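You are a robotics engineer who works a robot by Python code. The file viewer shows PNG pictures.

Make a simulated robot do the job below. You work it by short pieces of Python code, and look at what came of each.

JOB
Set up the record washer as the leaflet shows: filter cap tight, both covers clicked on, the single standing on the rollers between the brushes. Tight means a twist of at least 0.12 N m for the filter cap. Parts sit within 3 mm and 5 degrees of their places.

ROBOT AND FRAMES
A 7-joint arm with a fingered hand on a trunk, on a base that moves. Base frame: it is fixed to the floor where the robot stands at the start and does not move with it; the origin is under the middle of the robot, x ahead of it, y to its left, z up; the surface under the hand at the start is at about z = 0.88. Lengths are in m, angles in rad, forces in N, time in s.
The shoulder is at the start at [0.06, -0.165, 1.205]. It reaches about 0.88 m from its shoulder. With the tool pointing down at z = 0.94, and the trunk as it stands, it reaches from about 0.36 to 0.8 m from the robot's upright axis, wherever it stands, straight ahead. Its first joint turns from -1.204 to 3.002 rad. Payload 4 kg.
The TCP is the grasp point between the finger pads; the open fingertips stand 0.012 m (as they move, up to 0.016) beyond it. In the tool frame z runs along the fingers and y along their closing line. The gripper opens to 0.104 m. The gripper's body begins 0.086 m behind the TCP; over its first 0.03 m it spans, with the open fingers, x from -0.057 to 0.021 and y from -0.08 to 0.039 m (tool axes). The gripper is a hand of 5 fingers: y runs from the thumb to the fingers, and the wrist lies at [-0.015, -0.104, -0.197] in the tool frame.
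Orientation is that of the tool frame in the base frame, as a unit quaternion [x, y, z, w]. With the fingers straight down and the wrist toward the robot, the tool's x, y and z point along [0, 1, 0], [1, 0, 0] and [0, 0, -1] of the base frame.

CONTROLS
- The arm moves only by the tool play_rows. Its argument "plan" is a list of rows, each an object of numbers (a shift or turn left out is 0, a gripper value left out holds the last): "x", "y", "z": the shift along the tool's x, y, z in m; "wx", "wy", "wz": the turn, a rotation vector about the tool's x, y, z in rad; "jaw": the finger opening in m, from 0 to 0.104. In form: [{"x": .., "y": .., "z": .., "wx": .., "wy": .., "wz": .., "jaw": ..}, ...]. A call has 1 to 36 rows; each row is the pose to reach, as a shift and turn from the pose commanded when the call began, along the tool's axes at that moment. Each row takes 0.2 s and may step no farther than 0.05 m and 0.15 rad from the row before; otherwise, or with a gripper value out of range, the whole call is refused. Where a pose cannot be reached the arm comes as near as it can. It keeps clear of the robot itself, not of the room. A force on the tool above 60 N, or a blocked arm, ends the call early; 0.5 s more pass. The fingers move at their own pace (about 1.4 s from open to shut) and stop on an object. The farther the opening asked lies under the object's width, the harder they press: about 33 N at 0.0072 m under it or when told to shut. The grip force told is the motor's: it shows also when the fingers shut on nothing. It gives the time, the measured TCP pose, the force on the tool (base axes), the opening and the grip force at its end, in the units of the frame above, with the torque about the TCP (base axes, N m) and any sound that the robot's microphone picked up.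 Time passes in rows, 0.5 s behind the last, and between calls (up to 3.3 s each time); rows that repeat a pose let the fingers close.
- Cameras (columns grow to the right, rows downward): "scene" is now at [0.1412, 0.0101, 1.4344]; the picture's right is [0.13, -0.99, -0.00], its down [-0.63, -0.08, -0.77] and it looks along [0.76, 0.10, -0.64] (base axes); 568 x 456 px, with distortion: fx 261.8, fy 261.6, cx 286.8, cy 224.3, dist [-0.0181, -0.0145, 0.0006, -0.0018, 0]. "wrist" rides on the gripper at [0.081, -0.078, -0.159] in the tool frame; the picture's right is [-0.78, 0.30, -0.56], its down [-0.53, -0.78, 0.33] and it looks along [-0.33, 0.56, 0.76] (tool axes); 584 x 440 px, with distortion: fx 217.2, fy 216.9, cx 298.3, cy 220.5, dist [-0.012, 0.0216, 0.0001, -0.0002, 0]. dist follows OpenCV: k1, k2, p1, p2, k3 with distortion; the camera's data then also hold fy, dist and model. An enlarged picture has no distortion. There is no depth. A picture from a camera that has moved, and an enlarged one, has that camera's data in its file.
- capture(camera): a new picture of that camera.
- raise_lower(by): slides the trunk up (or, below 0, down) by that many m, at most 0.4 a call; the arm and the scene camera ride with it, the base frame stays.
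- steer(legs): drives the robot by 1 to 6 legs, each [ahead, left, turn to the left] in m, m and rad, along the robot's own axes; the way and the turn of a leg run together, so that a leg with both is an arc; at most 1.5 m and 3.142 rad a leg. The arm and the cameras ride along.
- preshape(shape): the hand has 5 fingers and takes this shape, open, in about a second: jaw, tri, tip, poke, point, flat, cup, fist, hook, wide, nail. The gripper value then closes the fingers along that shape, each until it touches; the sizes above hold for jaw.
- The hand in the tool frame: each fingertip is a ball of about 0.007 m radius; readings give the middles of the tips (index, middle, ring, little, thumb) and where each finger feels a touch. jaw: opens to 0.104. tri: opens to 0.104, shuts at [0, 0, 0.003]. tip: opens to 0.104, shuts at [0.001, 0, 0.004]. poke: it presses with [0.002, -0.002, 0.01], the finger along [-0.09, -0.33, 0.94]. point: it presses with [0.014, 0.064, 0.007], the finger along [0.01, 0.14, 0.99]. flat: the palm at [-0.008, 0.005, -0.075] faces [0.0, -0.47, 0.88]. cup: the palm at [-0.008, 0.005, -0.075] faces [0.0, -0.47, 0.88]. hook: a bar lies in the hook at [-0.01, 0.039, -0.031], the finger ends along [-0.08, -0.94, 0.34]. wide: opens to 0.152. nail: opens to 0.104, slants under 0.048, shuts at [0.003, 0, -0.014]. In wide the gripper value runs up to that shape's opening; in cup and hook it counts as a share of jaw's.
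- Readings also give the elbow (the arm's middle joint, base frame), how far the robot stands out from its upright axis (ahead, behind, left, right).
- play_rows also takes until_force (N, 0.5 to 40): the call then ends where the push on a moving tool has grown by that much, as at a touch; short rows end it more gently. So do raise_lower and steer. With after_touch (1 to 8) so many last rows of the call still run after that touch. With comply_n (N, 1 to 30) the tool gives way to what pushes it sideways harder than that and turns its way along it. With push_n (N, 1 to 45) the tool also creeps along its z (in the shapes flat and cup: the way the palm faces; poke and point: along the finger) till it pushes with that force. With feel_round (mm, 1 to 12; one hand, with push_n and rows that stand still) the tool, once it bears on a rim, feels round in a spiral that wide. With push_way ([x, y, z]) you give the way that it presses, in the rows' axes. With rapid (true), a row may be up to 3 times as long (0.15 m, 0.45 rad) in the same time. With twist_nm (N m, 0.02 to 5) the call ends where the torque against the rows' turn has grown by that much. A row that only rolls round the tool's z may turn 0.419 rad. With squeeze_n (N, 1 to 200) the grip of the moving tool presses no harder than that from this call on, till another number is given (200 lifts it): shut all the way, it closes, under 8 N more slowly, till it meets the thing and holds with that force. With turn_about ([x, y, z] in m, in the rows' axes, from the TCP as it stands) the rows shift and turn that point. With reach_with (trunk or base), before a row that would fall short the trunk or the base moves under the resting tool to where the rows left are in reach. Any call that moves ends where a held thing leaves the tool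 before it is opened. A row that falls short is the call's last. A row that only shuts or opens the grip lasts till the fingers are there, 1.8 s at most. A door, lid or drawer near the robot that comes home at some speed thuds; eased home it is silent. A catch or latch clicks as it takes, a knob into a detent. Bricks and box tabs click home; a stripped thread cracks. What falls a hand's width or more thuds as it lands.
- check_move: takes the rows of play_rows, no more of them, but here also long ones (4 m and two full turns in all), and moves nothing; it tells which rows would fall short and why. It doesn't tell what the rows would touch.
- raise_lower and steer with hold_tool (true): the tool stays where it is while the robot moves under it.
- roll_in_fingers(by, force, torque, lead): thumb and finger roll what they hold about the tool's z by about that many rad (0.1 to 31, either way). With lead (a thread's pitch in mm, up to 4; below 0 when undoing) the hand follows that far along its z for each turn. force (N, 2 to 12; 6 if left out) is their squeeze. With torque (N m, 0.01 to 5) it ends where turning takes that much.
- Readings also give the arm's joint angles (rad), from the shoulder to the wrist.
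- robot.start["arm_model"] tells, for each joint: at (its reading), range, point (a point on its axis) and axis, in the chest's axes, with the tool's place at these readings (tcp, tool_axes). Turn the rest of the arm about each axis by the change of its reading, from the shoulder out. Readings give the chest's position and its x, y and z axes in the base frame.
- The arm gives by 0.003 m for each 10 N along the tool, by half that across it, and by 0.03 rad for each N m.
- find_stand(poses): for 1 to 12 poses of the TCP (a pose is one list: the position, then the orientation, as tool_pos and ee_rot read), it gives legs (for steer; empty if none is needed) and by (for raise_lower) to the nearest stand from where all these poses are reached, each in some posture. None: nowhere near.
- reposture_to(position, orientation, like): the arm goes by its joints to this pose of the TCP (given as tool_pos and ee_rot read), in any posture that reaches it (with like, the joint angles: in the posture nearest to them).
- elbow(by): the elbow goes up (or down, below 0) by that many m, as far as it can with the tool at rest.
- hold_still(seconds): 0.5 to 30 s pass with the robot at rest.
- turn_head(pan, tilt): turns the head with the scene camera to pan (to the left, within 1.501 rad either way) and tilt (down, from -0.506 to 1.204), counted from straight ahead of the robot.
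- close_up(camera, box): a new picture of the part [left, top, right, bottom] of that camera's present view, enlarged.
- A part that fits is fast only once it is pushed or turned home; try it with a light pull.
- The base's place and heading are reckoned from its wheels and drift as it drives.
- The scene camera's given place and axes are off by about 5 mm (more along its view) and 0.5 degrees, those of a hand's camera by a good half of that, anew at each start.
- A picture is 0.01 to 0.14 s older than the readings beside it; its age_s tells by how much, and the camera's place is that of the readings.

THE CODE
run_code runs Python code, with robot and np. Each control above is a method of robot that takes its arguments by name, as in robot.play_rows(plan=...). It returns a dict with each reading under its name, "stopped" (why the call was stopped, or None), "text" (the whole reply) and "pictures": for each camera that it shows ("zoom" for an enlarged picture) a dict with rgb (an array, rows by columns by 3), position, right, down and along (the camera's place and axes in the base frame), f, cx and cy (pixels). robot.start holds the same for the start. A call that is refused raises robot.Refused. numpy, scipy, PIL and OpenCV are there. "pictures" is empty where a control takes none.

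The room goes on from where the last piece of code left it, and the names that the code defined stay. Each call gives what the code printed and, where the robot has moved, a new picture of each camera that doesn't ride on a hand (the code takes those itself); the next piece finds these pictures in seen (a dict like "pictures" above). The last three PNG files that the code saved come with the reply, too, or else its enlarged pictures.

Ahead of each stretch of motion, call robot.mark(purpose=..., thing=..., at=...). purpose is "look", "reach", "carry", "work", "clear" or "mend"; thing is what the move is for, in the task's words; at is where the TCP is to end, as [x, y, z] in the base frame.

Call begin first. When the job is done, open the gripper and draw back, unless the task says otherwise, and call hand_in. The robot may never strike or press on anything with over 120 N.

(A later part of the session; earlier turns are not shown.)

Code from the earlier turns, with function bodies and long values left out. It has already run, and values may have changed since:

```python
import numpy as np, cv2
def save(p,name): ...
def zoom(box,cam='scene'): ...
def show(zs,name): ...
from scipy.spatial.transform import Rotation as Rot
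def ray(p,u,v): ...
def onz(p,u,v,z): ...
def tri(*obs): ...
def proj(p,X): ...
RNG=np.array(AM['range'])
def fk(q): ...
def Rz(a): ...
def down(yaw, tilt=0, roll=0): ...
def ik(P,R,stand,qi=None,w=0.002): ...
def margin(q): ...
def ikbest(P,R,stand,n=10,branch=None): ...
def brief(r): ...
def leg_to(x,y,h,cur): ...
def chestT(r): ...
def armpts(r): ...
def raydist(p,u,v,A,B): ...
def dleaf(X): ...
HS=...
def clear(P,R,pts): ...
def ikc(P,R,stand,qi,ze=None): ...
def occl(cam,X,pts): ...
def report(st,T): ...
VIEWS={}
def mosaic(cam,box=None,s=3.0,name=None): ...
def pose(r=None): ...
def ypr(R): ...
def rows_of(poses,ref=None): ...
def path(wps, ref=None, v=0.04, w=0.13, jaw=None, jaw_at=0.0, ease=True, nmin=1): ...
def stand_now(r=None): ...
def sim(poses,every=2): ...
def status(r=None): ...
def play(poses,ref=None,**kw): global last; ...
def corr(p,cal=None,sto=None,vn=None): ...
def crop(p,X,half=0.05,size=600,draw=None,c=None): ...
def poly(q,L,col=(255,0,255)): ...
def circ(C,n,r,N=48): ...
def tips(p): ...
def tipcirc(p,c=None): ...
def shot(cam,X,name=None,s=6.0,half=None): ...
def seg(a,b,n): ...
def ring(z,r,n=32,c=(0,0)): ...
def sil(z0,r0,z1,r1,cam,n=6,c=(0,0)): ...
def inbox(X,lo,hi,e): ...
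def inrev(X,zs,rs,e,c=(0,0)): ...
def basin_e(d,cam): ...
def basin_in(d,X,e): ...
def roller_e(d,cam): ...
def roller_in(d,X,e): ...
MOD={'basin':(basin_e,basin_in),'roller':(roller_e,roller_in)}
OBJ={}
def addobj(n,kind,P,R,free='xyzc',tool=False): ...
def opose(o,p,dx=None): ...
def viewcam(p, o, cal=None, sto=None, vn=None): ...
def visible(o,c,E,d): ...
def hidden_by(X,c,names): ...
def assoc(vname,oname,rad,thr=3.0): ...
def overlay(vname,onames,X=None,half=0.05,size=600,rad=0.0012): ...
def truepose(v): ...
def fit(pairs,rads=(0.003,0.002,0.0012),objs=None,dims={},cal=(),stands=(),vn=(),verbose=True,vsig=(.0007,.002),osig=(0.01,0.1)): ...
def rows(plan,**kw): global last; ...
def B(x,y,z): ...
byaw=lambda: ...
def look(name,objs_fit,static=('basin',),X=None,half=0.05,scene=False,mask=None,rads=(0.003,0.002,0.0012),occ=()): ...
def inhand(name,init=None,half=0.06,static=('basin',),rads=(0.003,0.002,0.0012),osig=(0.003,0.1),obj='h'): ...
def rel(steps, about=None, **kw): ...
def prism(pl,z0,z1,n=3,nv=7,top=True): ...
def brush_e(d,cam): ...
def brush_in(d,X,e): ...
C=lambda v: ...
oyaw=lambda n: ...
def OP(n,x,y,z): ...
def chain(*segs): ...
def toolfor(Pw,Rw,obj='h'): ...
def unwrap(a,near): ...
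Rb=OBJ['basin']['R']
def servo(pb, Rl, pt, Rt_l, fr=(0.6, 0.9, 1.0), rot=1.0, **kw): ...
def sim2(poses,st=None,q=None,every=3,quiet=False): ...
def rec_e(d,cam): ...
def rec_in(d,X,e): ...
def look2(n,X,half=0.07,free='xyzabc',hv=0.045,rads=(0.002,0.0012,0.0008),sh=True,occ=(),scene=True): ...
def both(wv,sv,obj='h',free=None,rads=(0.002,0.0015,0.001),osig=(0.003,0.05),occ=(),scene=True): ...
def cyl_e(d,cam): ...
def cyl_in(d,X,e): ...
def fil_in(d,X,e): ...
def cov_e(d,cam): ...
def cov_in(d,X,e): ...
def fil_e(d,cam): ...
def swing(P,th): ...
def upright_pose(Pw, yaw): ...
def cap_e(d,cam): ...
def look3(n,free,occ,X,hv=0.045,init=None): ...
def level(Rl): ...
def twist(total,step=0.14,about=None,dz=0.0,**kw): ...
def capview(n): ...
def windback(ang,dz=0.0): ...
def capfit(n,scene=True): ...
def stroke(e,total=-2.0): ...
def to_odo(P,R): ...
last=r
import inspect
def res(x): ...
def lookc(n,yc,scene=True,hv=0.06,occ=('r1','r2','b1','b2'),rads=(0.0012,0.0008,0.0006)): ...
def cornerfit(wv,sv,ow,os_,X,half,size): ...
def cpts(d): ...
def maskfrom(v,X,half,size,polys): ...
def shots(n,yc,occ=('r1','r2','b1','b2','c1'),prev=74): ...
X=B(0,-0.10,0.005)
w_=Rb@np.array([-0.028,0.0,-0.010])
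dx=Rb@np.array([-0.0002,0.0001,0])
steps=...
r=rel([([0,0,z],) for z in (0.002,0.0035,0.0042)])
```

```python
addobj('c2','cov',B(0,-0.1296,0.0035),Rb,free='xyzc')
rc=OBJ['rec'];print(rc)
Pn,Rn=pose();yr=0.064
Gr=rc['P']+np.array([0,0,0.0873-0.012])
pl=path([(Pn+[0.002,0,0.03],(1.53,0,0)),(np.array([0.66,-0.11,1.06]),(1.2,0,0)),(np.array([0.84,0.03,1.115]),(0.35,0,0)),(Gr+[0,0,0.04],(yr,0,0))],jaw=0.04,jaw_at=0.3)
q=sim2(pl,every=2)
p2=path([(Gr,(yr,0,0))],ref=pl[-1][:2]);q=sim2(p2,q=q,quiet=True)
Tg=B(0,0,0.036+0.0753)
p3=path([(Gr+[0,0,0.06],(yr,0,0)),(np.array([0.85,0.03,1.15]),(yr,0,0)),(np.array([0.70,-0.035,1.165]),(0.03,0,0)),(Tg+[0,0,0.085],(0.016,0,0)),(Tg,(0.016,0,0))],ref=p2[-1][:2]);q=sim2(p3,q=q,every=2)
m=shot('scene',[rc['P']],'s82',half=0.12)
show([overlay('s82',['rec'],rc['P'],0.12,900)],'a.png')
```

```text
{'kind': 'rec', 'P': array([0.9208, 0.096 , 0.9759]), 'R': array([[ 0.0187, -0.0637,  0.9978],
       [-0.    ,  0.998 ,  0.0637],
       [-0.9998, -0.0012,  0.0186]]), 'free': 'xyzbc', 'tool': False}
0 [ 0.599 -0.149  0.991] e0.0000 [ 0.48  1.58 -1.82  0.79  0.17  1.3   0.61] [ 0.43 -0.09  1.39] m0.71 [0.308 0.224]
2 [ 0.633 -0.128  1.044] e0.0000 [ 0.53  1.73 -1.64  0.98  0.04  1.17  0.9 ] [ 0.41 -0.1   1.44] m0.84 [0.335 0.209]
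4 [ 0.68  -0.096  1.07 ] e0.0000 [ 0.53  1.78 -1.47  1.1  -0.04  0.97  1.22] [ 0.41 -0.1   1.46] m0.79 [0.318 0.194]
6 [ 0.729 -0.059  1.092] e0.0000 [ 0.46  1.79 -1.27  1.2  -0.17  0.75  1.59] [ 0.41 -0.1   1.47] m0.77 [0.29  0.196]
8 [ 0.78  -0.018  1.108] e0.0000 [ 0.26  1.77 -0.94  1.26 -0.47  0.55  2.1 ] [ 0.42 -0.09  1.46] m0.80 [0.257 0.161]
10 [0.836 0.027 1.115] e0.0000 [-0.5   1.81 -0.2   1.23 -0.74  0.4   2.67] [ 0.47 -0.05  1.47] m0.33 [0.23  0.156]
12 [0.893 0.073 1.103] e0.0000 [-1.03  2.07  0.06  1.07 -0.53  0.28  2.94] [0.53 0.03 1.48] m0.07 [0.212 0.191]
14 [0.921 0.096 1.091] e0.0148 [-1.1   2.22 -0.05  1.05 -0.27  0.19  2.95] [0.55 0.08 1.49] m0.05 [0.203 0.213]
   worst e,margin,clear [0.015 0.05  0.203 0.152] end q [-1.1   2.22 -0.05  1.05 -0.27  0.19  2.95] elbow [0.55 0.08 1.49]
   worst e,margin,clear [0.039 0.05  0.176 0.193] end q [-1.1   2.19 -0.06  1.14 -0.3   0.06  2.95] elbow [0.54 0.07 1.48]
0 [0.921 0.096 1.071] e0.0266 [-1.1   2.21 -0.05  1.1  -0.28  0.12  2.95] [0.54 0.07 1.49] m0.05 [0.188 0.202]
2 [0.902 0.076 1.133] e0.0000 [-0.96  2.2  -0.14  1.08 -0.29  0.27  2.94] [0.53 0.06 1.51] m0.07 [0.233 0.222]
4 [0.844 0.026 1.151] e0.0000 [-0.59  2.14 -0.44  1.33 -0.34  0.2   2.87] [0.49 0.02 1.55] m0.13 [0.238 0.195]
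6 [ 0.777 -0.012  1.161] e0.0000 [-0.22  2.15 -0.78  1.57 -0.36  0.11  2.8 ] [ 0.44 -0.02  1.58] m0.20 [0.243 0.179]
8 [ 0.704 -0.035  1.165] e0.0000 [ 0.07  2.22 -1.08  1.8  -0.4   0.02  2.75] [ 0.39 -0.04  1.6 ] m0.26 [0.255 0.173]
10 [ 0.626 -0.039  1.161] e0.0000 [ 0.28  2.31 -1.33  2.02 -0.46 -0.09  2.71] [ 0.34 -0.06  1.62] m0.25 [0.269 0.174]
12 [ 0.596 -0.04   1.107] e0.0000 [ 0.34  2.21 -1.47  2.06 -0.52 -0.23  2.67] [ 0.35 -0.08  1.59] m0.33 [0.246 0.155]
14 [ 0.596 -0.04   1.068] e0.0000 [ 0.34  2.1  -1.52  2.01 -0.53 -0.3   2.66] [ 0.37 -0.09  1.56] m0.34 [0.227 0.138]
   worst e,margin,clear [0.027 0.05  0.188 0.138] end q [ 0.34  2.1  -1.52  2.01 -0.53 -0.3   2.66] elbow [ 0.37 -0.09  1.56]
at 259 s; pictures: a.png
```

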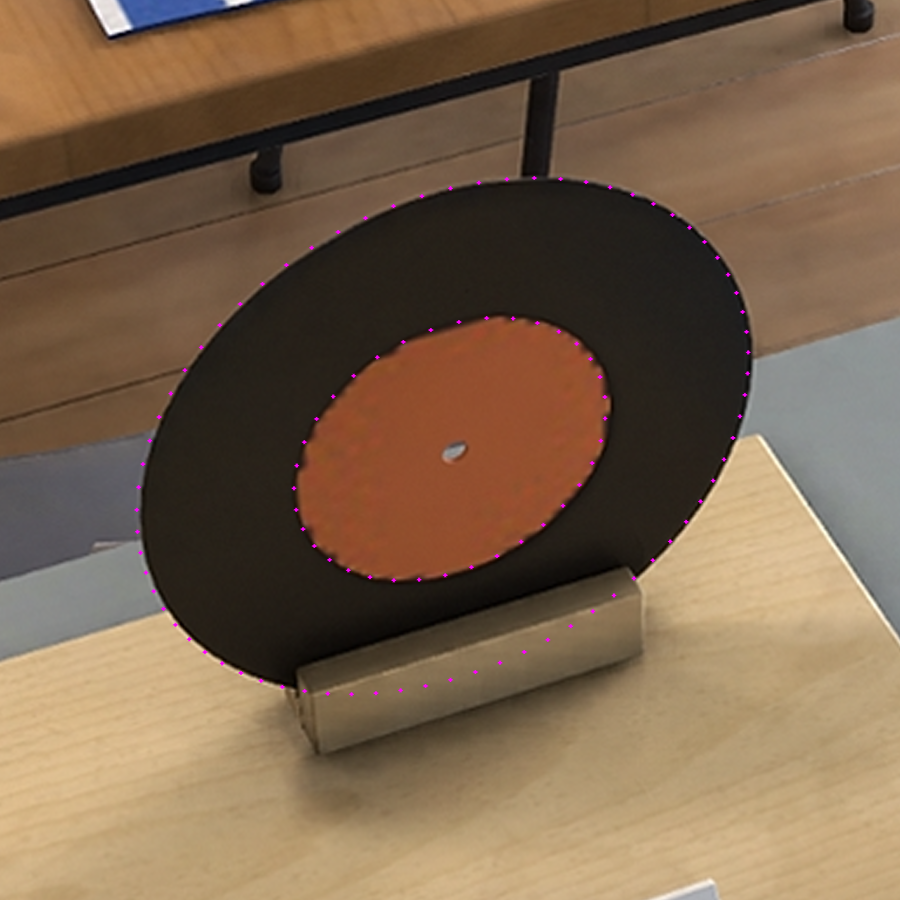

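```python
print(RNG)
rng=np.random.default_rng(0)
def sols(P,R,st,n=150):
    out=[]
    for i in range(n):
        q,e,pts=ik(P,R,st,rng.uniform(RNG[:,0],RNG[:,1]),w=0.0003)
        if e<0.001: out.append((q,pts[3],margin(q),clear(P,R,pts)))
    return out
S=sols(Gr,down(yr),stand_now())
S.sort(key=lambda s:(np.sign(s[0][1]),np.sign(s[0][3]),s[0][6]))
for s in S[::2]: print(s[0].round(2),s[1].round(2),'m%.2f'%s[2],np.round(s[3],3))
print(robot.check_move(plan=rows_of(pl+p2))['text'])
```

```text
[[-1.1519  2.9671]
 [-0.4014  2.5656]
 [-2.5656  2.5656]
 [ 0.0349  2.5133]
 [-2.8623  2.8623]
 [-2.0071  2.0071]
 [-3.002   3.002 ]]
[ 0.67  1.04 -0.49  0.85 -2.15  0.85 -2.95] [0.5  0.03 1.28] m0.05 [0.11  0.193]
[ 0.67  1.04 -0.49  0.85 -2.15  0.85 -2.95] [0.5  0.03 1.28] m0.05 [0.11  0.193]
[ 0.69  1.06 -0.55  0.85 -2.12  0.84 -2.94] [0.5  0.02 1.29] m0.06 [0.113 0.193]
[ 1.66  1.08 -2.52  0.85 -1.03  0.35 -2.93] [0.54 0.05 1.41] m0.05 [0.17  0.193]
[ 1.66  1.08 -2.52  0.85 -1.03  0.35 -2.93] [0.54 0.05 1.41] m0.05 [0.17  0.193]
[ 1.65  1.08 -2.5   0.85 -1.05  0.36 -2.92] [0.54 0.05 1.41] m0.07 [0.169 0.193]
[ 0.86  1.14 -0.96  0.85 -1.92  0.73 -2.86] [0.51 0.02 1.32] m0.14 [0.132 0.193]
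[ 1.49  1.15 -2.13  0.85 -1.35  0.45 -2.83] [0.53 0.03 1.39] m0.17 [0.163 0.193]
[ 1.38  1.17 -1.92  0.85 -1.48  0.51 -2.81] [0.53 0.02 1.38] m0.19 [0.159 0.193]
[ 1.35  1.17 -1.87  0.85 -1.51  0.52 -2.81] [0.53 0.02 1.38] m0.19 [0.157 0.193]
[ 1.33  1.17 -1.83  0.85 -1.53  0.53 -2.81] [0.53 0.02 1.37] m0.19 [0.156 0.193]
[ 1.26  1.18 -1.7   0.85 -1.59  0.56 -2.81] [0.52 0.02 1.37] m0.19 [0.153 0.193]
[ 1.27  1.18 -1.71  0.85 -1.59  0.56 -2.81] [0.52 0.02 1.37] m0.19 [0.154 0.193]
[ 1.66  0.57  2.52  0.85 -1.68 -0.5  -1.14] [0.57 0.19 1.42] m0.05 [0.166 0.193]
[ 1.59  0.5   2.33  0.85 -1.46 -0.6  -1.14] [0.57 0.21 1.4 ] m0.23 [0.158 0.193]
[ 1.54  0.46  2.23  0.85 -1.35 -0.66 -1.12] [0.57 0.22 1.39] m0.34 [0.152 0.193]
[ 1.42  0.4   2.    0.85 -1.12 -0.78 -1.05] [0.57 0.24 1.36] m0.57 [0.133 0.193]
[ 1.27  0.36  1.71  0.85 -0.86 -0.91 -0.94] [0.56 0.25 1.32] m0.76 [0.104 0.193]
[ 1.08  0.36  1.37  0.85 -0.55 -1.04 -0.76] [0.54 0.23 1.27] m0.77 [0.066 0.193]
[ 0.98  0.39  1.19  0.85 -0.39 -1.08 -0.66] [0.53 0.22 1.25] m0.79 [0.051 0.193]
[ 0.91  0.42  1.06  0.85 -0.27 -1.11 -0.59] [0.52 0.2  1.24] m0.82 [0.043 0.193]
[ 0.82  0.48  0.86  0.85 -0.08 -1.13 -0.46] [0.52 0.18 1.22] m0.82 [0.035 0.193]
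[ 0.72  0.57  0.63  0.85  0.13 -1.12 -0.32] [0.51 0.14 1.21] m0.82 [0.032 0.193]
[ 0.69  0.61  0.54  0.85  0.21 -1.12 -0.27] [0.5  0.13 1.21] m0.82 [0.035 0.193]
[ 0.66  0.66  0.44  0.85  0.31 -1.1  -0.2 ] [0.5  0.12 1.22] m0.82 [0.04  0.193]
[ 0.63  0.72  0.31  0.85  0.42 -1.08 -0.13] [0.5  0.1  1.22] m0.82 [0.049 0.193]
[ 0.6   0.84  0.05  0.85  0.62 -1.01 -0.  ] [0.5  0.07 1.24] m0.82 [0.07  0.193]
[ 0.6   0.84  0.04  0.85  0.64 -1.01  0.01] [0.5  0.06 1.24] m0.82 [0.071 0.193]
[ 0.6   0.9  -0.09  0.85  0.73 -0.97  0.06] [0.5  0.05 1.25] m0.82 [0.082 0.193]
[ 0.63  0.98 -0.3   0.85  0.87 -0.91  0.14] [0.5  0.04 1.27] m0.82 [0.098 0.193]
[ 0.66  1.03 -0.45  0.85  0.97 -0.86  0.18] [0.5  0.03 1.28] m0.82 [0.108 0.193]
[ 0.71  1.07 -0.59  0.85  1.04 -0.82  0.21] [0.5  0.02 1.29] m0.82 [0.116 0.193]
[ 0.82  1.13 -0.88  0.85  1.19 -0.75  0.27] [0.51 0.02 1.31] m0.82 [0.129 0.193]
[ 0.93  1.16 -1.1   0.85  1.28 -0.69  0.3 ] [0.51 0.01 1.33] m0.82 [0.137 0.193]
[ 1.51  1.14 -2.16  0.85  1.81 -0.45  0.31] [0.53 0.03 1.39] m0.40 [0.163 0.193]
[ 1.05  1.17 -1.32  0.85  1.38 -0.64  0.32] [0.52 0.02 1.34] m0.82 [0.144 0.193]
[ 1.37  1.17 -1.91  0.85  1.65 -0.51  0.33] [0.53 0.02 1.38] m0.66 [0.158 0.193]
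[ 1.28  1.18 -1.73  0.85  1.56 -0.55  0.33] [0.52 0.02 1.37] m0.82 [0.154 0.193]
[1.64 0.55 2.46 0.85 1.53 0.53 2.  ] [0.57 0.2  1.42] m0.10 [0.164 0.193]
[1.66 0.57 2.52 0.85 1.46 0.5  2.01] [0.57 0.19 1.42] m0.05 [0.166 0.193]
[1.66 0.57 2.52 0.85 1.46 0.5  2.01] [0.57 0.19 1.42] m0.05 [0.166 0.193]
[1.66 0.57 2.52 0.85 1.46 0.5  2.01] [0.57 0.19 1.42] m0.05 [0.166 0.193]
[1.66 0.57 2.52 0.85 1.46 0.5  2.01] [0.57 0.19 1.42] m0.05 [0.166 0.193]
[1.66 0.57 2.52 0.85 1.46 0.5  2.01] [0.57 0.19 1.42] m0.05 [0.166 0.193]
[1.57 0.49 2.3  0.85 1.72 0.62 2.01] [0.57 0.22 1.4 ] m0.27 [0.156 0.193]
[1.52 0.45 2.19 0.85 1.83 0.68 2.03] [0.57 0.23 1.39] m0.37 [0.149 0.193]
[1.42 0.4  2.   0.85 2.02 0.78 2.09] [0.57 0.24 1.36] m0.57 [0.133 0.193]
[1.3  0.36 1.78 0.85 2.22 0.89 2.17] [0.56 0.25 1.33] m0.64 [0.111 0.193]
[1.25 0.36 1.68 0.85 2.31 0.93 2.22] [0.56 0.25 1.31] m0.55 [0.1   0.193]
[0.95 0.4  1.13 0.85 2.81 1.1  2.52] [0.53 0.21 1.24] m0.05 [0.047 0.193]
[ 0.65  0.67  0.41  0.85 -2.81  1.1   2.95] [0.5  0.11 1.22] m0.05 [0.042 0.193]
[ 0.65  0.67  0.41  0.85 -2.81  1.1   2.95] [0.5  0.11 1.22] m0.05 [0.042 0.193]
would fall short: row 15, 16, 17, 18 (row 15: joint 1 at its end (1 is at the shoulder); short by 0.006 m and 0.017 rad; another posture of the arm reaches the last pose; with reach_with the robot looks for a place from which the rows are in reach)
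fingertips at the last pose, as now bent (base frame): [[0.929, 0.106, 1.051], [0.934, 0.089, 1.051], [0.918, 0.071, 1.119], [0.917, 0.059, 1.124], [0.907, 0.096, 1.051]]
at 259 s; pictures: scene
```

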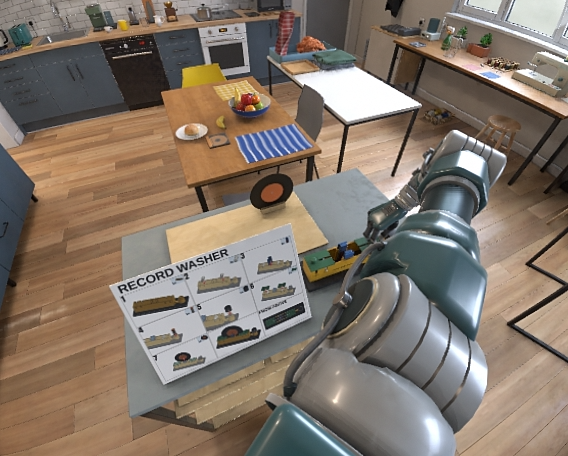

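```python
st=stand_now();Cc=np.array([st[0],st[1],st[3]]);Rc=Rz(st[2])
def FK(q):
    p,r_,pts=fk(q);return Rc@p+Cc,Rc@r_,pts@Rc.T+Cc
qn=np.array(last['joint angles'])
qA,e,_=ik(Pn+[0.003,0,0.05],down(1.5,0,0),st,qn,w=0.0005);print(qA.round(2),e)
Hov=Gr+[0,0,0.045]
qC,e,_=ik(Hov,down(yr),st,np.array([0.9,1.25,-1.2,0.85,1.3,-0.6,0.3]),w=0.0005);print(qC.round(2),e)
for u in np.linspace(0,1,13):
    q=qA+(qC-qA)*u;P_,R_,pts=FK(q);hs=P_+HS[:,:3]@R_.T
    print('%.2f'%u,P_.round(3),ypr(R_).round(2),'q6 %.2f'%q[5],'minz %.3f'%(hs[:,2]-HS[:,3]).min(),np.round(clear(P_,R_,pts),3))
```

```text
[ 0.49  1.67 -1.75  0.89  0.1   1.28  0.69] 1.010649763612547e-06
[ 1.04  1.22 -1.16  0.94  1.29 -0.77  0.33] 4.1169224937992065e-07
0.00 [ 0.601 -0.149  1.022] [ 1.5  0.  -0. ] q6 1.28 minz 1.062 [0.331 0.224]
0.08 [ 0.669 -0.125  1.013] [ 1.4   0.02 -0.18] q6 1.11 minz 1.051 [0.311 0.214]
0.17 [ 0.732 -0.105  1.015] [ 1.29  0.06 -0.34] q6 0.94 minz 1.048 [0.291 0.218]
0.25 [ 0.789 -0.089  1.024] [ 1.17  0.12 -0.46] q6 0.76 minz 1.052 [0.271 0.226]
0.33 [ 0.837 -0.077  1.037] [ 1.03  0.18 -0.54] q6 0.59 minz 1.059 [0.249 0.192]
0.42 [ 0.876 -0.068  1.051] [ 0.88  0.25 -0.57] q6 0.42 minz 1.068 [0.229 0.165]
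0.50 [ 0.906 -0.059  1.063] [ 0.72  0.3  -0.56] q6 0.25 minz 1.076 [0.21  0.147]
0.58 [ 0.926 -0.048  1.071] [ 0.56  0.33 -0.51] q6 0.08 minz 1.085 [0.195 0.14 ]
0.67 [ 0.939 -0.033  1.077] [ 0.41  0.33 -0.43] q6 -0.09 minz 1.092 [0.183 0.144]
0.75 [ 0.944 -0.011  1.08 ] [ 0.27  0.29 -0.33] q6 -0.26 minz 1.100 [0.175 0.157]
0.83 [0.942 0.018 1.082] [ 0.16  0.22 -0.22] q6 -0.43 minz 1.109 [0.17  0.175]
0.92 [0.934 0.054 1.087] [ 0.09  0.12 -0.11] q6 -0.60 minz 1.120 [0.167 0.197]
1.00 [0.921 0.096 1.096] [0.06 0.   0.  ] q6 -0.77 minz 1.136 [0.168 0.216]
at 259 s; pictures: none, as the robot has not moved
```

```python
Hov=Gr+[0,0,0.055]
for seed in ([0.9,1.25,-1.2,0.85,1.3,-0.6,0.3],[0.66,1.03,-0.45,0.85,0.97,-0.86,0.18]):
    qC,e,_=ik(Hov,down(yr),st,np.array(seed),w=0.0005);print('qC',qC.round(2),e)
    p2=path([(Gr,(yr,0,0))],ref=(Hov,down(yr)));q=sim2(p2,q=qC,quiet=True)
    q=sim2(p3,q=q,every=3)
qA,e,_=ik(Pn+[0.02,0.005,0.07],down(1.5,0,0),st,qn,w=0.0005)
qC,e,_=ik(Hov,down(yr),st,np.array([0.75,1.15,-0.8,0.85,1.1,-0.8,0.25]),w=0.0005);print(qC.round(2))
for u in np.linspace(0,1,13):
    q=qA+(qC-qA)*u;P_,R_,pts=FK(q)
    tips=P_+np.array([[0.008,0.03,0.012],[-0.008,0.03,0.012],[0,-0.03,0.012],[-0.05,0,-0.06]])@R_.T
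    d=tips-rc['P'];n=rc['R'][:,2];dn=d@n;dr=np.linalg.norm(d-np.outer(dn,n),axis=1)
    print('%.2f'%u,P_.round(3),ypr(R_).round(2),'tipz %.3f'%tips[:,2].min(),'to record %.3f'%np.hypot(dn,np.maximum(0,dr-0.0873)).min(),np.round(clear(P_,R_,pts),3))
```

```text
qC [ 1.05  1.23 -1.16  0.95  1.28 -0.79  0.33] 4.617011235064167e-07
   worst e,margin,clear [0.    0.82  0.139 0.193] end q [ 0.97  1.16 -1.17  0.85  1.32 -0.68  0.3 ] elbow [0.51 0.01 1.33]
0 [0.921 0.096 1.071] e0.0000 [ 1.    1.19 -1.17  0.89  1.3  -0.72  0.32] [0.51 0.01 1.34] m0.86 [0.152 0.202]
3 [0.875 0.05  1.144] e0.0000 [ 1.01  1.47 -1.17  1.21  1.35 -0.8   0.38] [ 0.47 -0.06  1.39] m1.10 [0.223 0.208]
6 [ 0.777 -0.012  1.161] e0.0000 [ 0.96  1.83 -1.3   1.57  1.45 -0.64  0.46] [ 0.38 -0.11  1.46] m0.73 [0.243 0.179]
9 [ 0.665 -0.037  1.164] e0.0000 [ 0.97  2.15 -1.48  1.92  1.35 -0.49  0.61] [ 0.29 -0.13  1.51] m0.41 [0.26  0.171]
12 [ 0.596 -0.04   1.107] e0.0000 [ 1.18  2.25 -1.81  2.06  0.97 -0.43  0.83] [ 0.24 -0.14  1.48] m0.32 [0.246 0.155]
14 [ 0.596 -0.04   1.068] e0.0000 [ 1.31  2.2  -1.97  2.01  0.82 -0.42  0.91] [ 0.25 -0.15  1.45] m0.36 [0.227 0.138]
   worst e,margin,clear [0.    0.262 0.152 0.138] end q [ 1.31  2.2  -1.97  2.01  0.82 -0.42  0.91] elbow [ 0.25 -0.15  1.45]
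qC [ 0.7   1.09 -0.44  0.95  0.97 -0.98  0.22] 3.2090183454010765e-07
   worst e,margin,clear [0.    0.82  0.108 0.193] end q [ 0.66  1.03 -0.45  0.85  0.97 -0.86  0.18] elbow [0.5  0.03 1.28]
0 [0.921 0.096 1.071] e0.0000 [ 0.67  1.06 -0.45  0.89  0.97 -0.9   0.2 ] [0.5  0.02 1.29] m0.86 [0.119 0.202]
3 [0.875 0.05  1.144] e0.0000 [ 0.42  1.37 -0.38  1.21  1.19 -0.93  0.32] [ 0.46 -0.05  1.35] m1.08 [0.212 0.208]
6 [ 0.777 -0.012  1.161] e0.0000 [ 0.36  1.92 -0.94  1.57  1.63 -0.43  0.47] [ 0.4  -0.09  1.51] m0.64 [0.243 0.179]
9 [ 0.665 -0.037  1.164] e0.0000 [ 0.52  2.2  -1.31  1.92  1.37 -0.22  0.78] [ 0.33 -0.09  1.58] m0.37 [0.26  0.171]
12 [ 0.596 -0.04   1.107] e0.0000 [ 1.    2.22 -1.74  2.06  0.85 -0.34  1.03] [ 0.26 -0.13  1.51] m0.34 [0.246 0.155]
14 [ 0.596 -0.04   1.068] e0.0000 [ 1.16  2.17 -1.92  2.01  0.7  -0.36  1.1 ] [ 0.26 -0.14  1.48] m0.40 [0.227 0.138]
   worst e,margin,clear [0.    0.27  0.119 0.138] end q [ 1.16  2.17 -1.92  2.01  0.7  -0.36  1.1 ] elbow [ 0.26 -0.14  1.48]
[ 0.84  1.18 -0.76  0.95  1.12 -0.89  0.28]
0.00 [ 0.618 -0.144  1.042] [ 1.5  0.  -0. ] tipz 1.030 to record 0.318 [0.334 0.22 ]
0.08 [ 0.69  -0.116  1.035] [ 1.42  0.03 -0.2 ] tipz 1.023 to record 0.243 [0.312 0.208]
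0.17 [ 0.758 -0.091  1.04 ] [ 1.32  0.08 -0.38] tipz 1.026 to record 0.170 [0.29  0.213]
0.25 [ 0.817 -0.072  1.053] [ 1.2   0.15 -0.51] tipz 1.038 to record 0.114 [0.268 0.216]
0.33 [ 0.866 -0.059  1.07 ] [ 1.06  0.22 -0.6 ] tipz 1.053 to record 0.078 [0.246 0.182]
0.42 [ 0.905 -0.05   1.086] [ 0.91  0.3  -0.64] tipz 1.068 to record 0.073 [0.226 0.159]
0.50 [ 0.933 -0.043  1.099] [ 0.75  0.35 -0.62] tipz 1.079 to record 0.087 [0.209 0.148]
0.58 [ 0.951 -0.035  1.107] [ 0.58  0.39 -0.56] tipz 1.086 to record 0.099 [0.195 0.148]
0.67 [ 0.959 -0.023  1.109] [ 0.41  0.38 -0.47] tipz 1.088 to record 0.088 [0.184 0.157]
0.75 [ 0.96  -0.005  1.108] [ 0.26  0.33 -0.35] tipz 1.087 to record 0.071 [0.174 0.171]
0.83 [0.953 0.021 1.104] [ 0.14  0.25 -0.23] tipz 1.086 to record 0.049 [0.167 0.188]
0.92 [0.94  0.056 1.103] [ 0.08  0.13 -0.12] tipz 1.087 to record 0.034 [0.162 0.206]
1.00 [0.921 0.096 1.106] [0.06 0.   0.  ] tipz 1.094 to record 0.042 [0.158 0.221]
at 259 s; pictures: none, as the robot has not moved
```

```python
robot.mark(purpose='clear',thing='right cover',at=[float(v) for v in Pn+[0.02,0.005,0.07]])
r=rows([dict(jaw=0.031)])
Pn,Rn=pose()
pl=path([(Pn+[0.001,0,0.025],(1.545,0,0)),(Pn+[0.02,0.005,0.07],(1.5,0,0))],jaw=0.036,jaw_at=0.5)
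r=play(pl)
Hov=Gr+[0,0,0.05]
qC,e,_=ik(Hov,down(yr),stand_now(),np.array([1.0,1.22,-1.1,0.95,1.25,-0.79,0.32]),w=0.0005)
robot.mark(purpose='reach',thing='the single',at=[float(v) for v in Gr])
r=robot.reposture_to(position=[float(v) for v in Hov],orientation=[float(v) for v in Rot.from_matrix(down(yr)).as_quat()],like=[float(v) for v in qC]);last=r;status(r)
m=shot('wrist',[rc['P']+[0,0.09,0],rc['P']+[0,-0.09,0],rc['P']+[0,0,0.09],rc['P']+[0,0,-0.09]],'w83',half=0.03)
m=shot('scene',[rc['P']],'s83',half=0.12)
show([overlay('w83',['rec'],rc['P']+[0,0,0.03],0.13,900),overlay('s83',['rec'],rc['P']+[0,0,0.03],0.13,900)],'a.png')
```

```text
stop: None | t 261.5 P [ 0.5972 -0.1486  0.9731] ypr [ 1.551  0.006 -0.026] F [-0.8, -0.1, 0.9] T [0.0, -0.01, -0.01] gap 0.0293 grip 0.1
   q [0.457, 1.541, -1.85, 0.764, 0.241, 1.295, 0.543] elbow [0.4327, -0.0748, 1.3833] chest z 1.4127 clear [0.299 0.224]
    ['mean force: [0.48, -0.48, -0.45]', "joints allow a turn about the tool's z of: [1.571, -4.014]"]
stop: None | t 262.9 P [ 0.6183 -0.1426  1.0458] ypr [ 1.503 -0.002  0.002] F [0.3, 0.2, 0.1] T [-0.04, 0.01, -0.01] gap 0.0344 grip 0.1
   q [0.55, 1.709, -1.677, 0.899, -0.016, 1.295, 0.777] elbow [0.4123, -0.0883, 1.4322] chest z 1.4127 clear [0.338 0.219]
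    ["joints allow a turn about the tool's z of: [4.538, -6.109]"]
stop: None | t 266.2 P [0.9226 0.0977 1.1021] ypr [ 0.064 -0.003  0.   ] F [-0.1, -0.2, -1.1] T [-0.01, 0.01, 0.0] gap 0.0339 grip 0.1
   q [1.0, 1.234, -1.079, 0.967, 1.248, -0.805, 0.332] elbow [0.508, 0.0006, 1.3509] chest z 1.4122 clear [0.168 0.221]
at 266 s; pictures: scene, a.png
```

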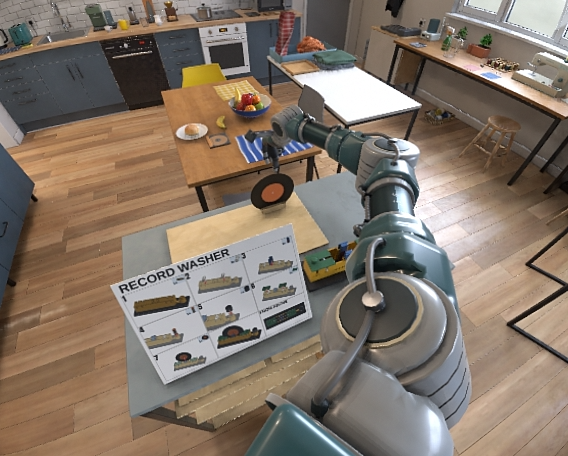

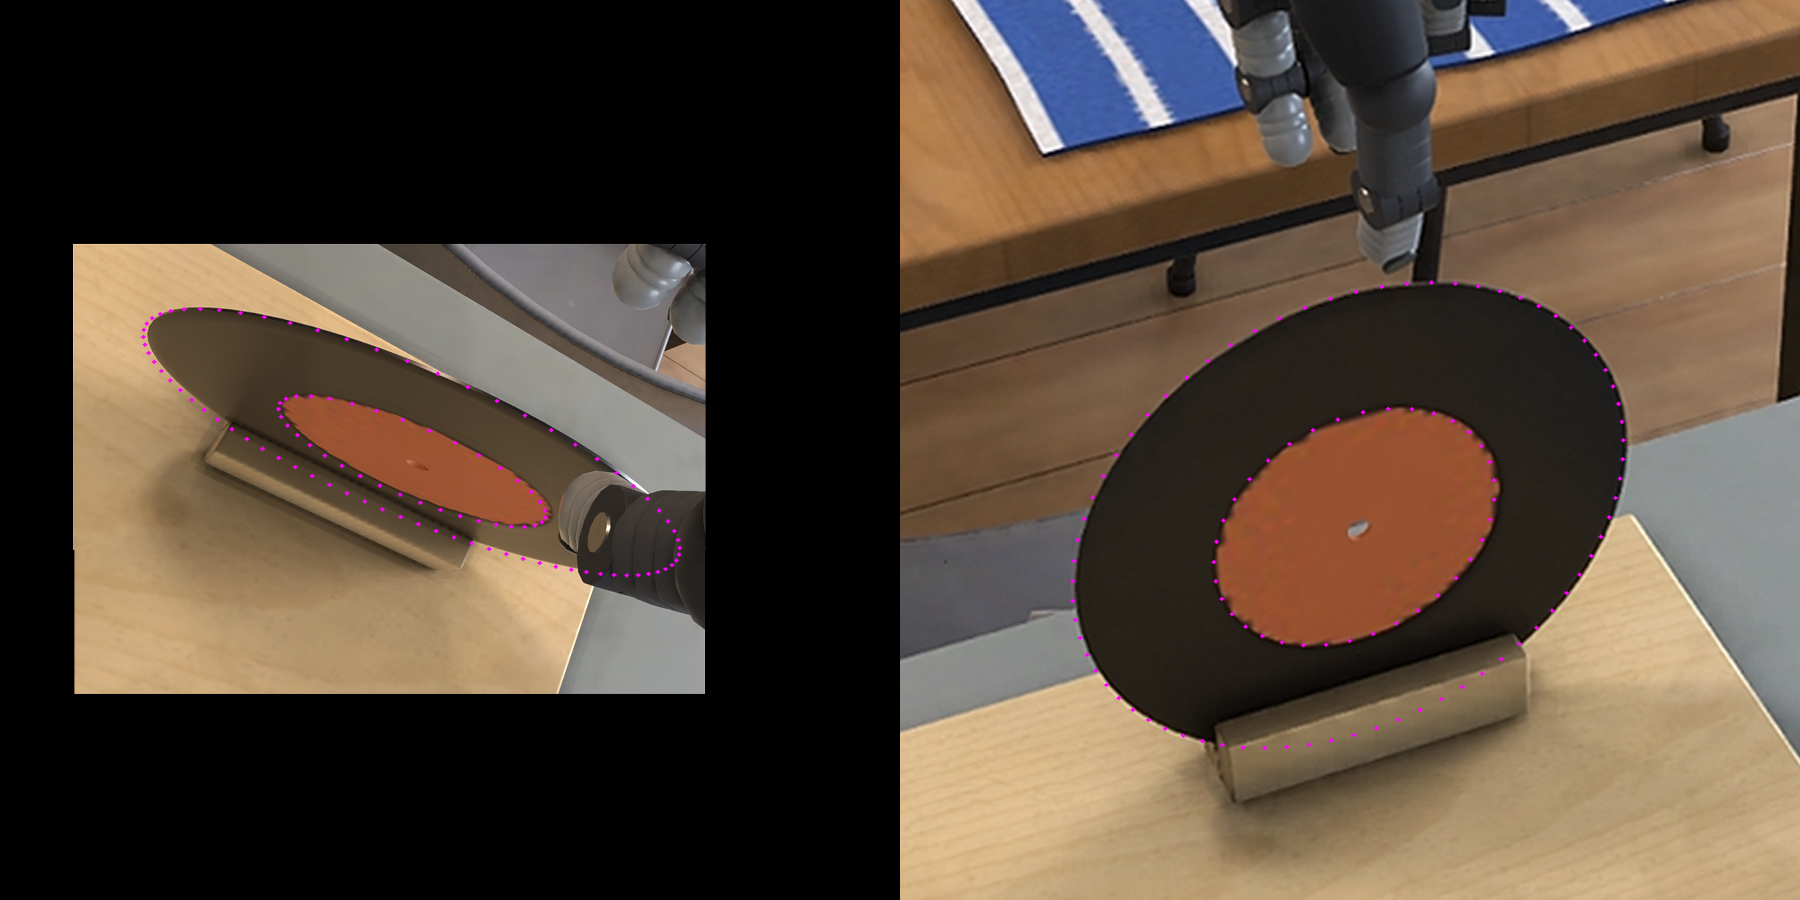

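```python
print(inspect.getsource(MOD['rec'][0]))
Xr=rc['P']+[0,0,0.03]
maskfrom('w83',Xr,0.13,900,[[(555,470),(640,465),(720,480),(720,640),(575,595)],[(230,418),(478,528),(465,580),(195,460)]])
maskfrom('s83',Xr,0.13,900,[[(305,720),(615,625),(640,650),(635,720),(325,810)],[(450,200),(545,200),(545,285),(450,285)]])
fit([('w83','rec')],rads=(0.003,0.002,0.0012),osig=(0.004,0.03))
show([overlay('w83',['rec'],Xr,0.10,1200)],'a.png')
print(truepose('w83'))
```

```text
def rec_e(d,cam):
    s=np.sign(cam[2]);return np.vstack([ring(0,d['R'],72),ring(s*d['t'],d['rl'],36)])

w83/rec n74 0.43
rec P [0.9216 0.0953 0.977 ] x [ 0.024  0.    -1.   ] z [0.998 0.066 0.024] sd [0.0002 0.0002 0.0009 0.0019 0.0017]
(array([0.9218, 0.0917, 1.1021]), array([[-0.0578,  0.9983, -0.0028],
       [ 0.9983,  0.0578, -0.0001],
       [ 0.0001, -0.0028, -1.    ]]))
at 266 s; pictures: a.png
```

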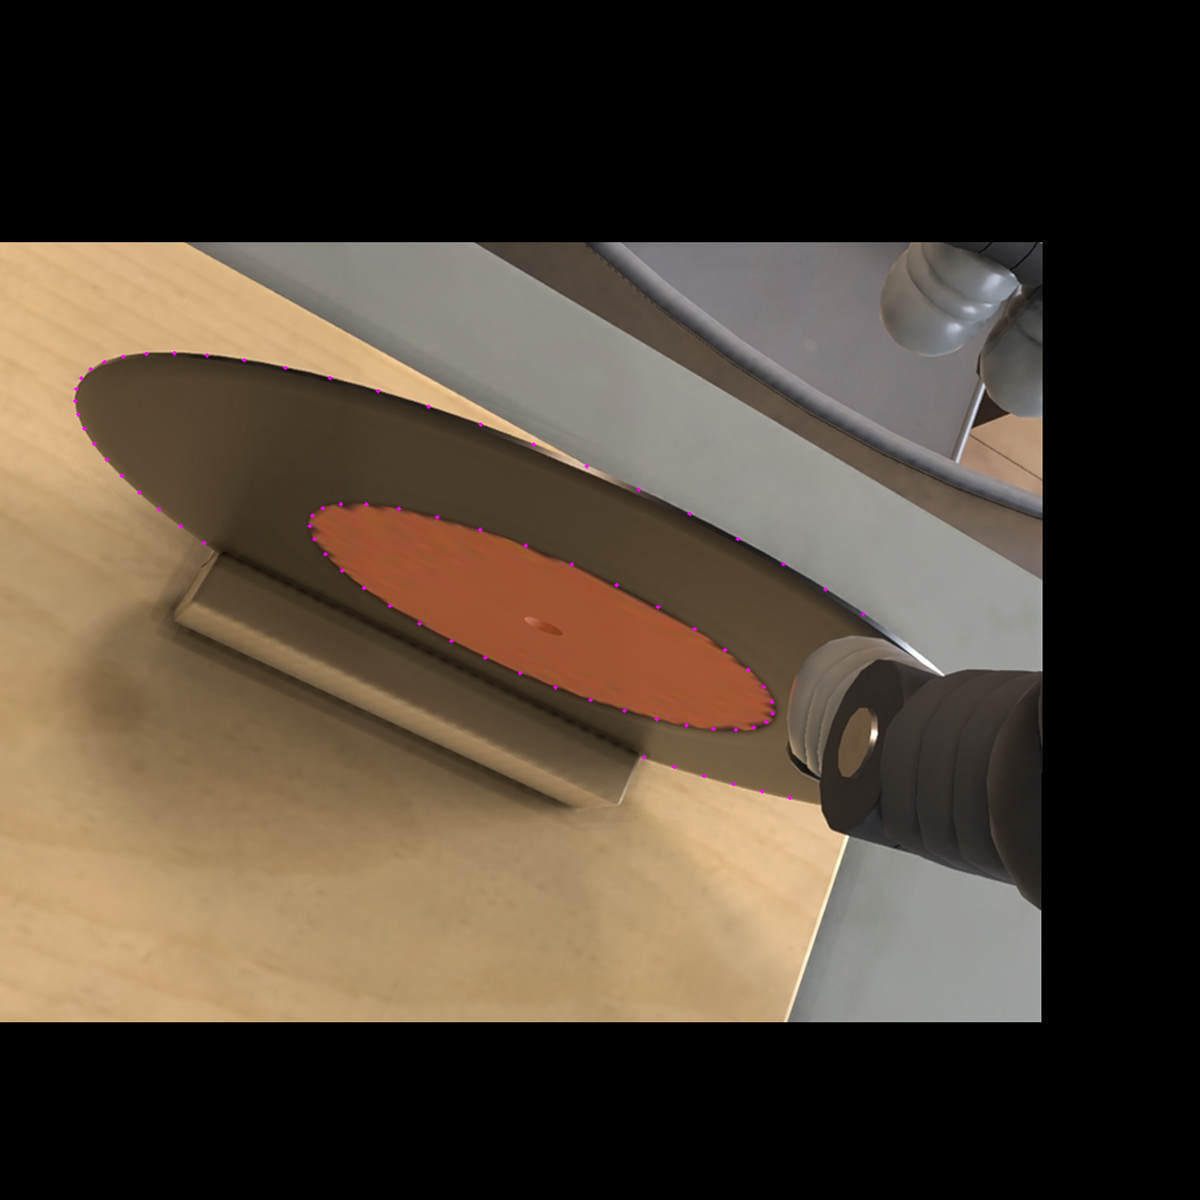

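```python
yr=0.066
Gr=rc['P']-rc['R'][:,0]*(0.0873-0.013)+np.array([0.0008,0,0]);print(Gr)
ref=truepose('w83')
pl=path([(Gr+[0,0,0.02],(yr,0.01,0)),(Gr,(yr,0.01,0))],ref=ref,v=0.016,jaw=0.022,jaw_at=0.7)
r=play(pl,ref=ref)
r=rows([dict(jaw=0.0)],squeeze_n=14)
m=shot('wrist',[rc['P']+[0,0.09,0],rc['P']+[0,-0.09,0],rc['P']+[0,0,0.09],rc['P']+[0,0,-0.09]],'w84',half=0.03)
m=shot('scene',[rc['P']],'s84',half=0.12)
show([overlay('w84',['rec'],Xr,0.11,900),overlay('s84',['rec'],Xr,0.13,900)],'a.png')
```

```text
[0.9206 0.0953 1.0513]
stop: None | t 268.5 P [0.9207 0.0993 1.0504] ypr [0.072 0.014 0.002] F [0.4, 0.4, -0.2] T [0.02, 0.05, -0.01] gap 0.0223 grip 0.2
   q [0.904, 1.189, -1.08, 0.915, 1.257, -0.679, 0.333] elbow [0.5072, 0.0099, 1.332] chest z 1.4122 clear [0.137 0.189]
    ["joints allow a turn about the tool's z of: [1.222, -0.524]"]
stop: None | t 270.2 P [0.9207 0.0997 1.0502] ypr [0.072 0.014 0.002] F [-0.1, 0.5, -0.3] T [0.03, -0.01, 0.0] gap 0.0 grip 14.5
   q [0.904, 1.189, -1.08, 0.916, 1.257, -0.679, 0.333] elbow [0.5072, 0.0099, 1.332] chest z 1.4122 clear [0.137 0.189]
    ['mean force: [-0.03, -0.12, 0.16]', 'touch: [[0.0079, 0.0, 0.0043], [-0.0086, 0.0002, 0.0032], -, -, [0.0002, -0.0026, 0.0017]]', "joints allow a turn about the tool's z of: [1.222, -0.524]"]
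at 270 s; pictures: scene, a.png
```

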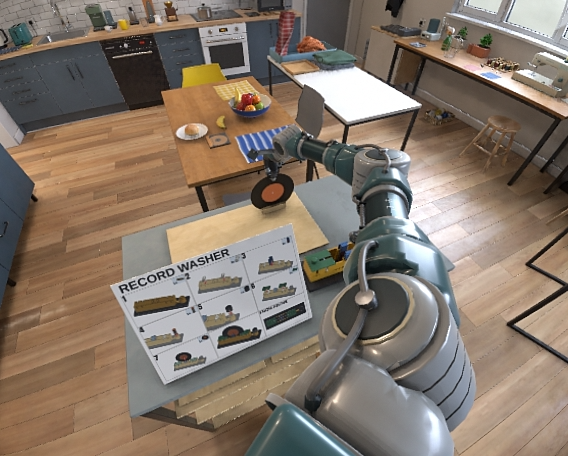

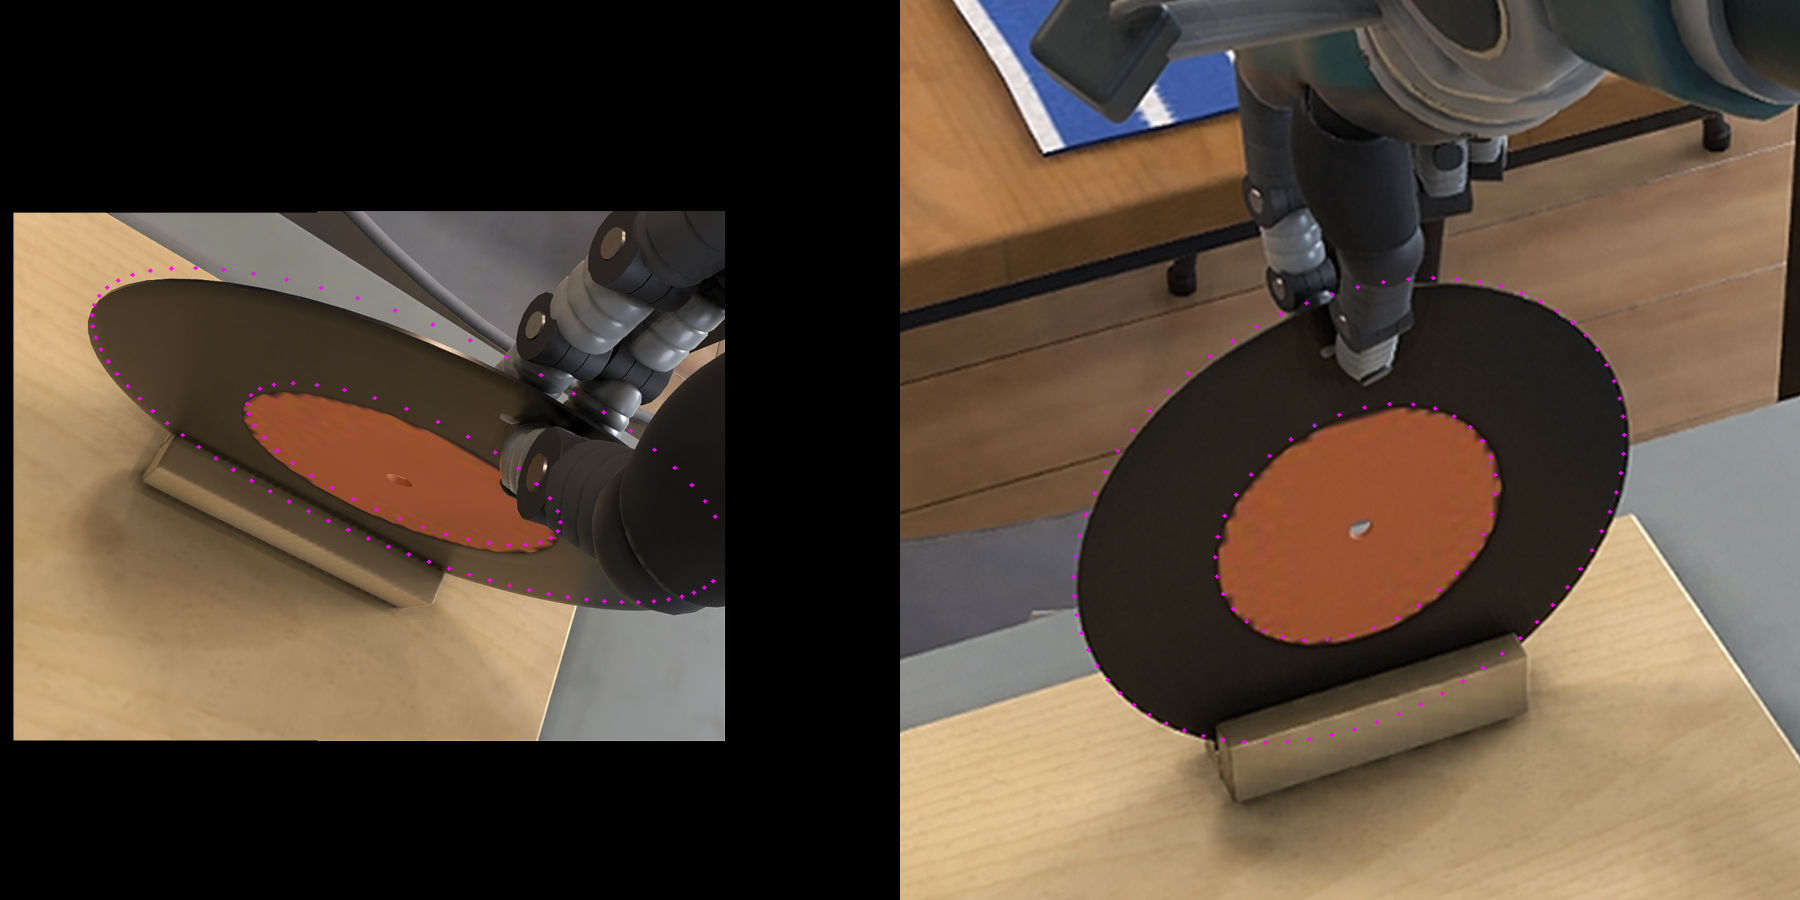

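```python
maskfrom('w84',Xr,0.11,900,[[(495,470),(505,350),(600,210),(730,210),(730,620),(600,610),(510,520)],[(175,428),(455,565),(435,615),(135,485)]])
fit([('w84','rec')],rads=(0.006,0.004,0.003,0.002,0.0012),osig=(0.004,0.05))
Pt,Rt=truepose('w84');addobj('h','rec',Rt.T@(rc['P']-Pt),Rt.T@rc['R'],free='xyzabc',tool=True);print(OBJ['h'])
robot.mark(purpose='carry',thing='the single',at=[float(v) for v in B(0,0,0.11)])
r=rel([([0,0,z],) for z in (0.004,0.012,0.024,0.036,0.046,0.05)])
Pn,Rn=pose();Xh=Pn+Rn@OBJ['h']['P']
m=shot('wrist',[Xh+[0,0.09,0],Xh+[0,-0.09,0],Xh+[0,0,0.09],Xh+[0,0,-0.09]],'w85',half=0.03)
m=shot('scene',[Xh],'s85',half=0.14)
show([overlay('w85',['h'],Xh+[0,0,0.03],0.11,900),overlay('s85',['h'],Xh,0.15,900)],'a.png')
```

```text
w84/rec n63 0.47
rec P [0.9194 0.0949 0.9764] x [ 0.033  0.    -0.999] z [0.997 0.065 0.032] sd [0.0004 0.0002 0.0012 0.0026 0.0021]
{'kind': 'rec', 'P': array([ 0.0011, -0.0015,  0.0738]), 'R': array([[-0.0045,  1.    , -0.0011],
       [ 0.0182,  0.0012,  0.9998],
       [ 0.9998,  0.0044, -0.0182]]), 'free': 'xyzabc', 'tool': True}
stop: None | t 271.7 P [0.9203 0.0996 1.0997] ypr [0.072 0.014 0.002] F [1.3, 0.6, -1.1] T [-0.02, 0.01, 0.02] gap 0.0 grip 14.3
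   q [0.965, 1.244, -1.049, 0.998, 1.23, -0.785, 0.349] elbow [0.4992, 0.0006, 1.352] chest z 1.4122 clear [0.167 0.214]
    ['touch: [[0.0082, -0.0007, 0.0027], [-0.0085, -0.0001, 0.003], -, -, [0.0005, -0.0011, 0.0035]]', "joints allow a turn about the tool's z of: [1.396, -0.698]"]
at 272 s; pictures: scene, a.png
```

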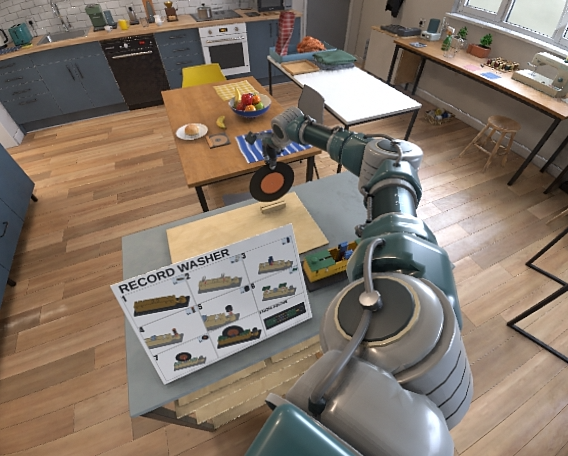

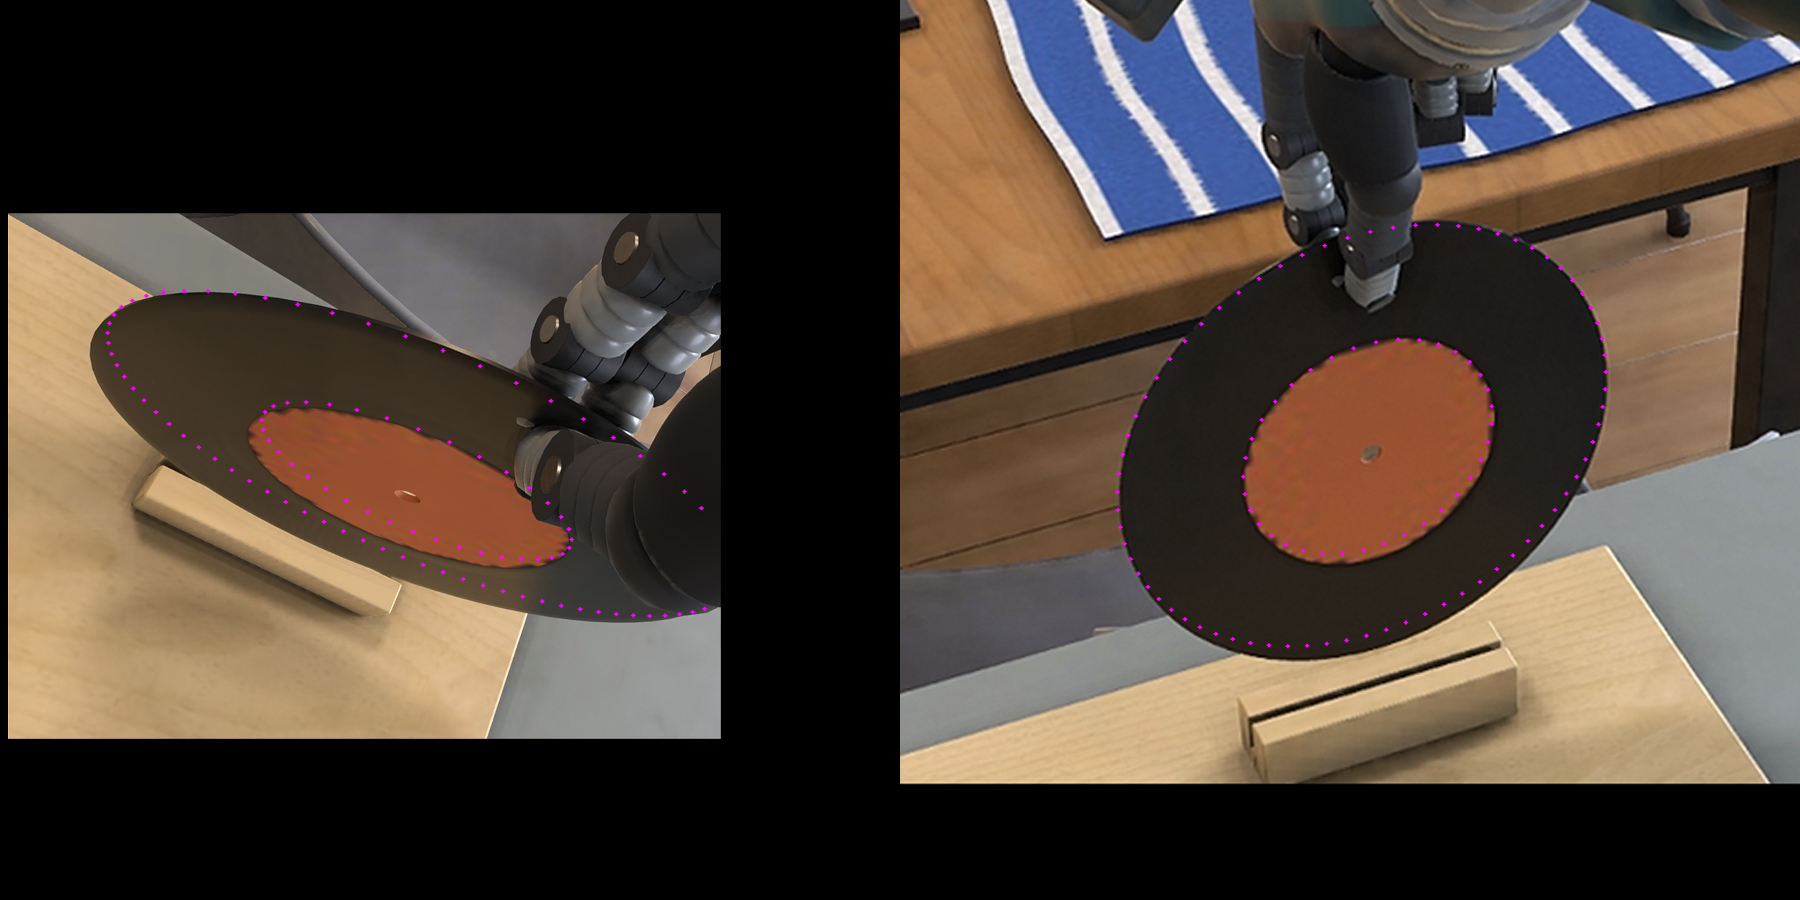

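```python
def tiltH(a):
    h=OBJ['h'];Rr=Rot.from_rotvec([a,0,0]).as_matrix();pv=np.array([0,-0.001,0.003]);h['P']=pv+Rr@(h['P']-pv);h['R']=Rr@h['R']
tiltH(0.085)
WM=[[(505,470),(515,350),(610,210),(730,210),(730,620),(610,610),(520,525)]]
maskfrom('w85',Xh+[0,0,0.03],0.11,900,WM)
fit([('w85','h')],rads=(0.006,0.004,0.003,0.002,0.0012),osig=(0.003,0.05))
show([overlay('w85',['h'],Xh+[0,0,0.03],0.11,900),overlay('s85',['h'],Xh,0.15,900)],'a.png')
```

```text
w85/h n82 0.40
h P [ 0.0025 -0.0048  0.0733] x [-0.004 -0.041  0.999] z [0.013 0.999 0.042] sd [0.0002 0.0002 0.0009 0.0019 0.05   0.0029]
at 272 s; pictures: a.png
```

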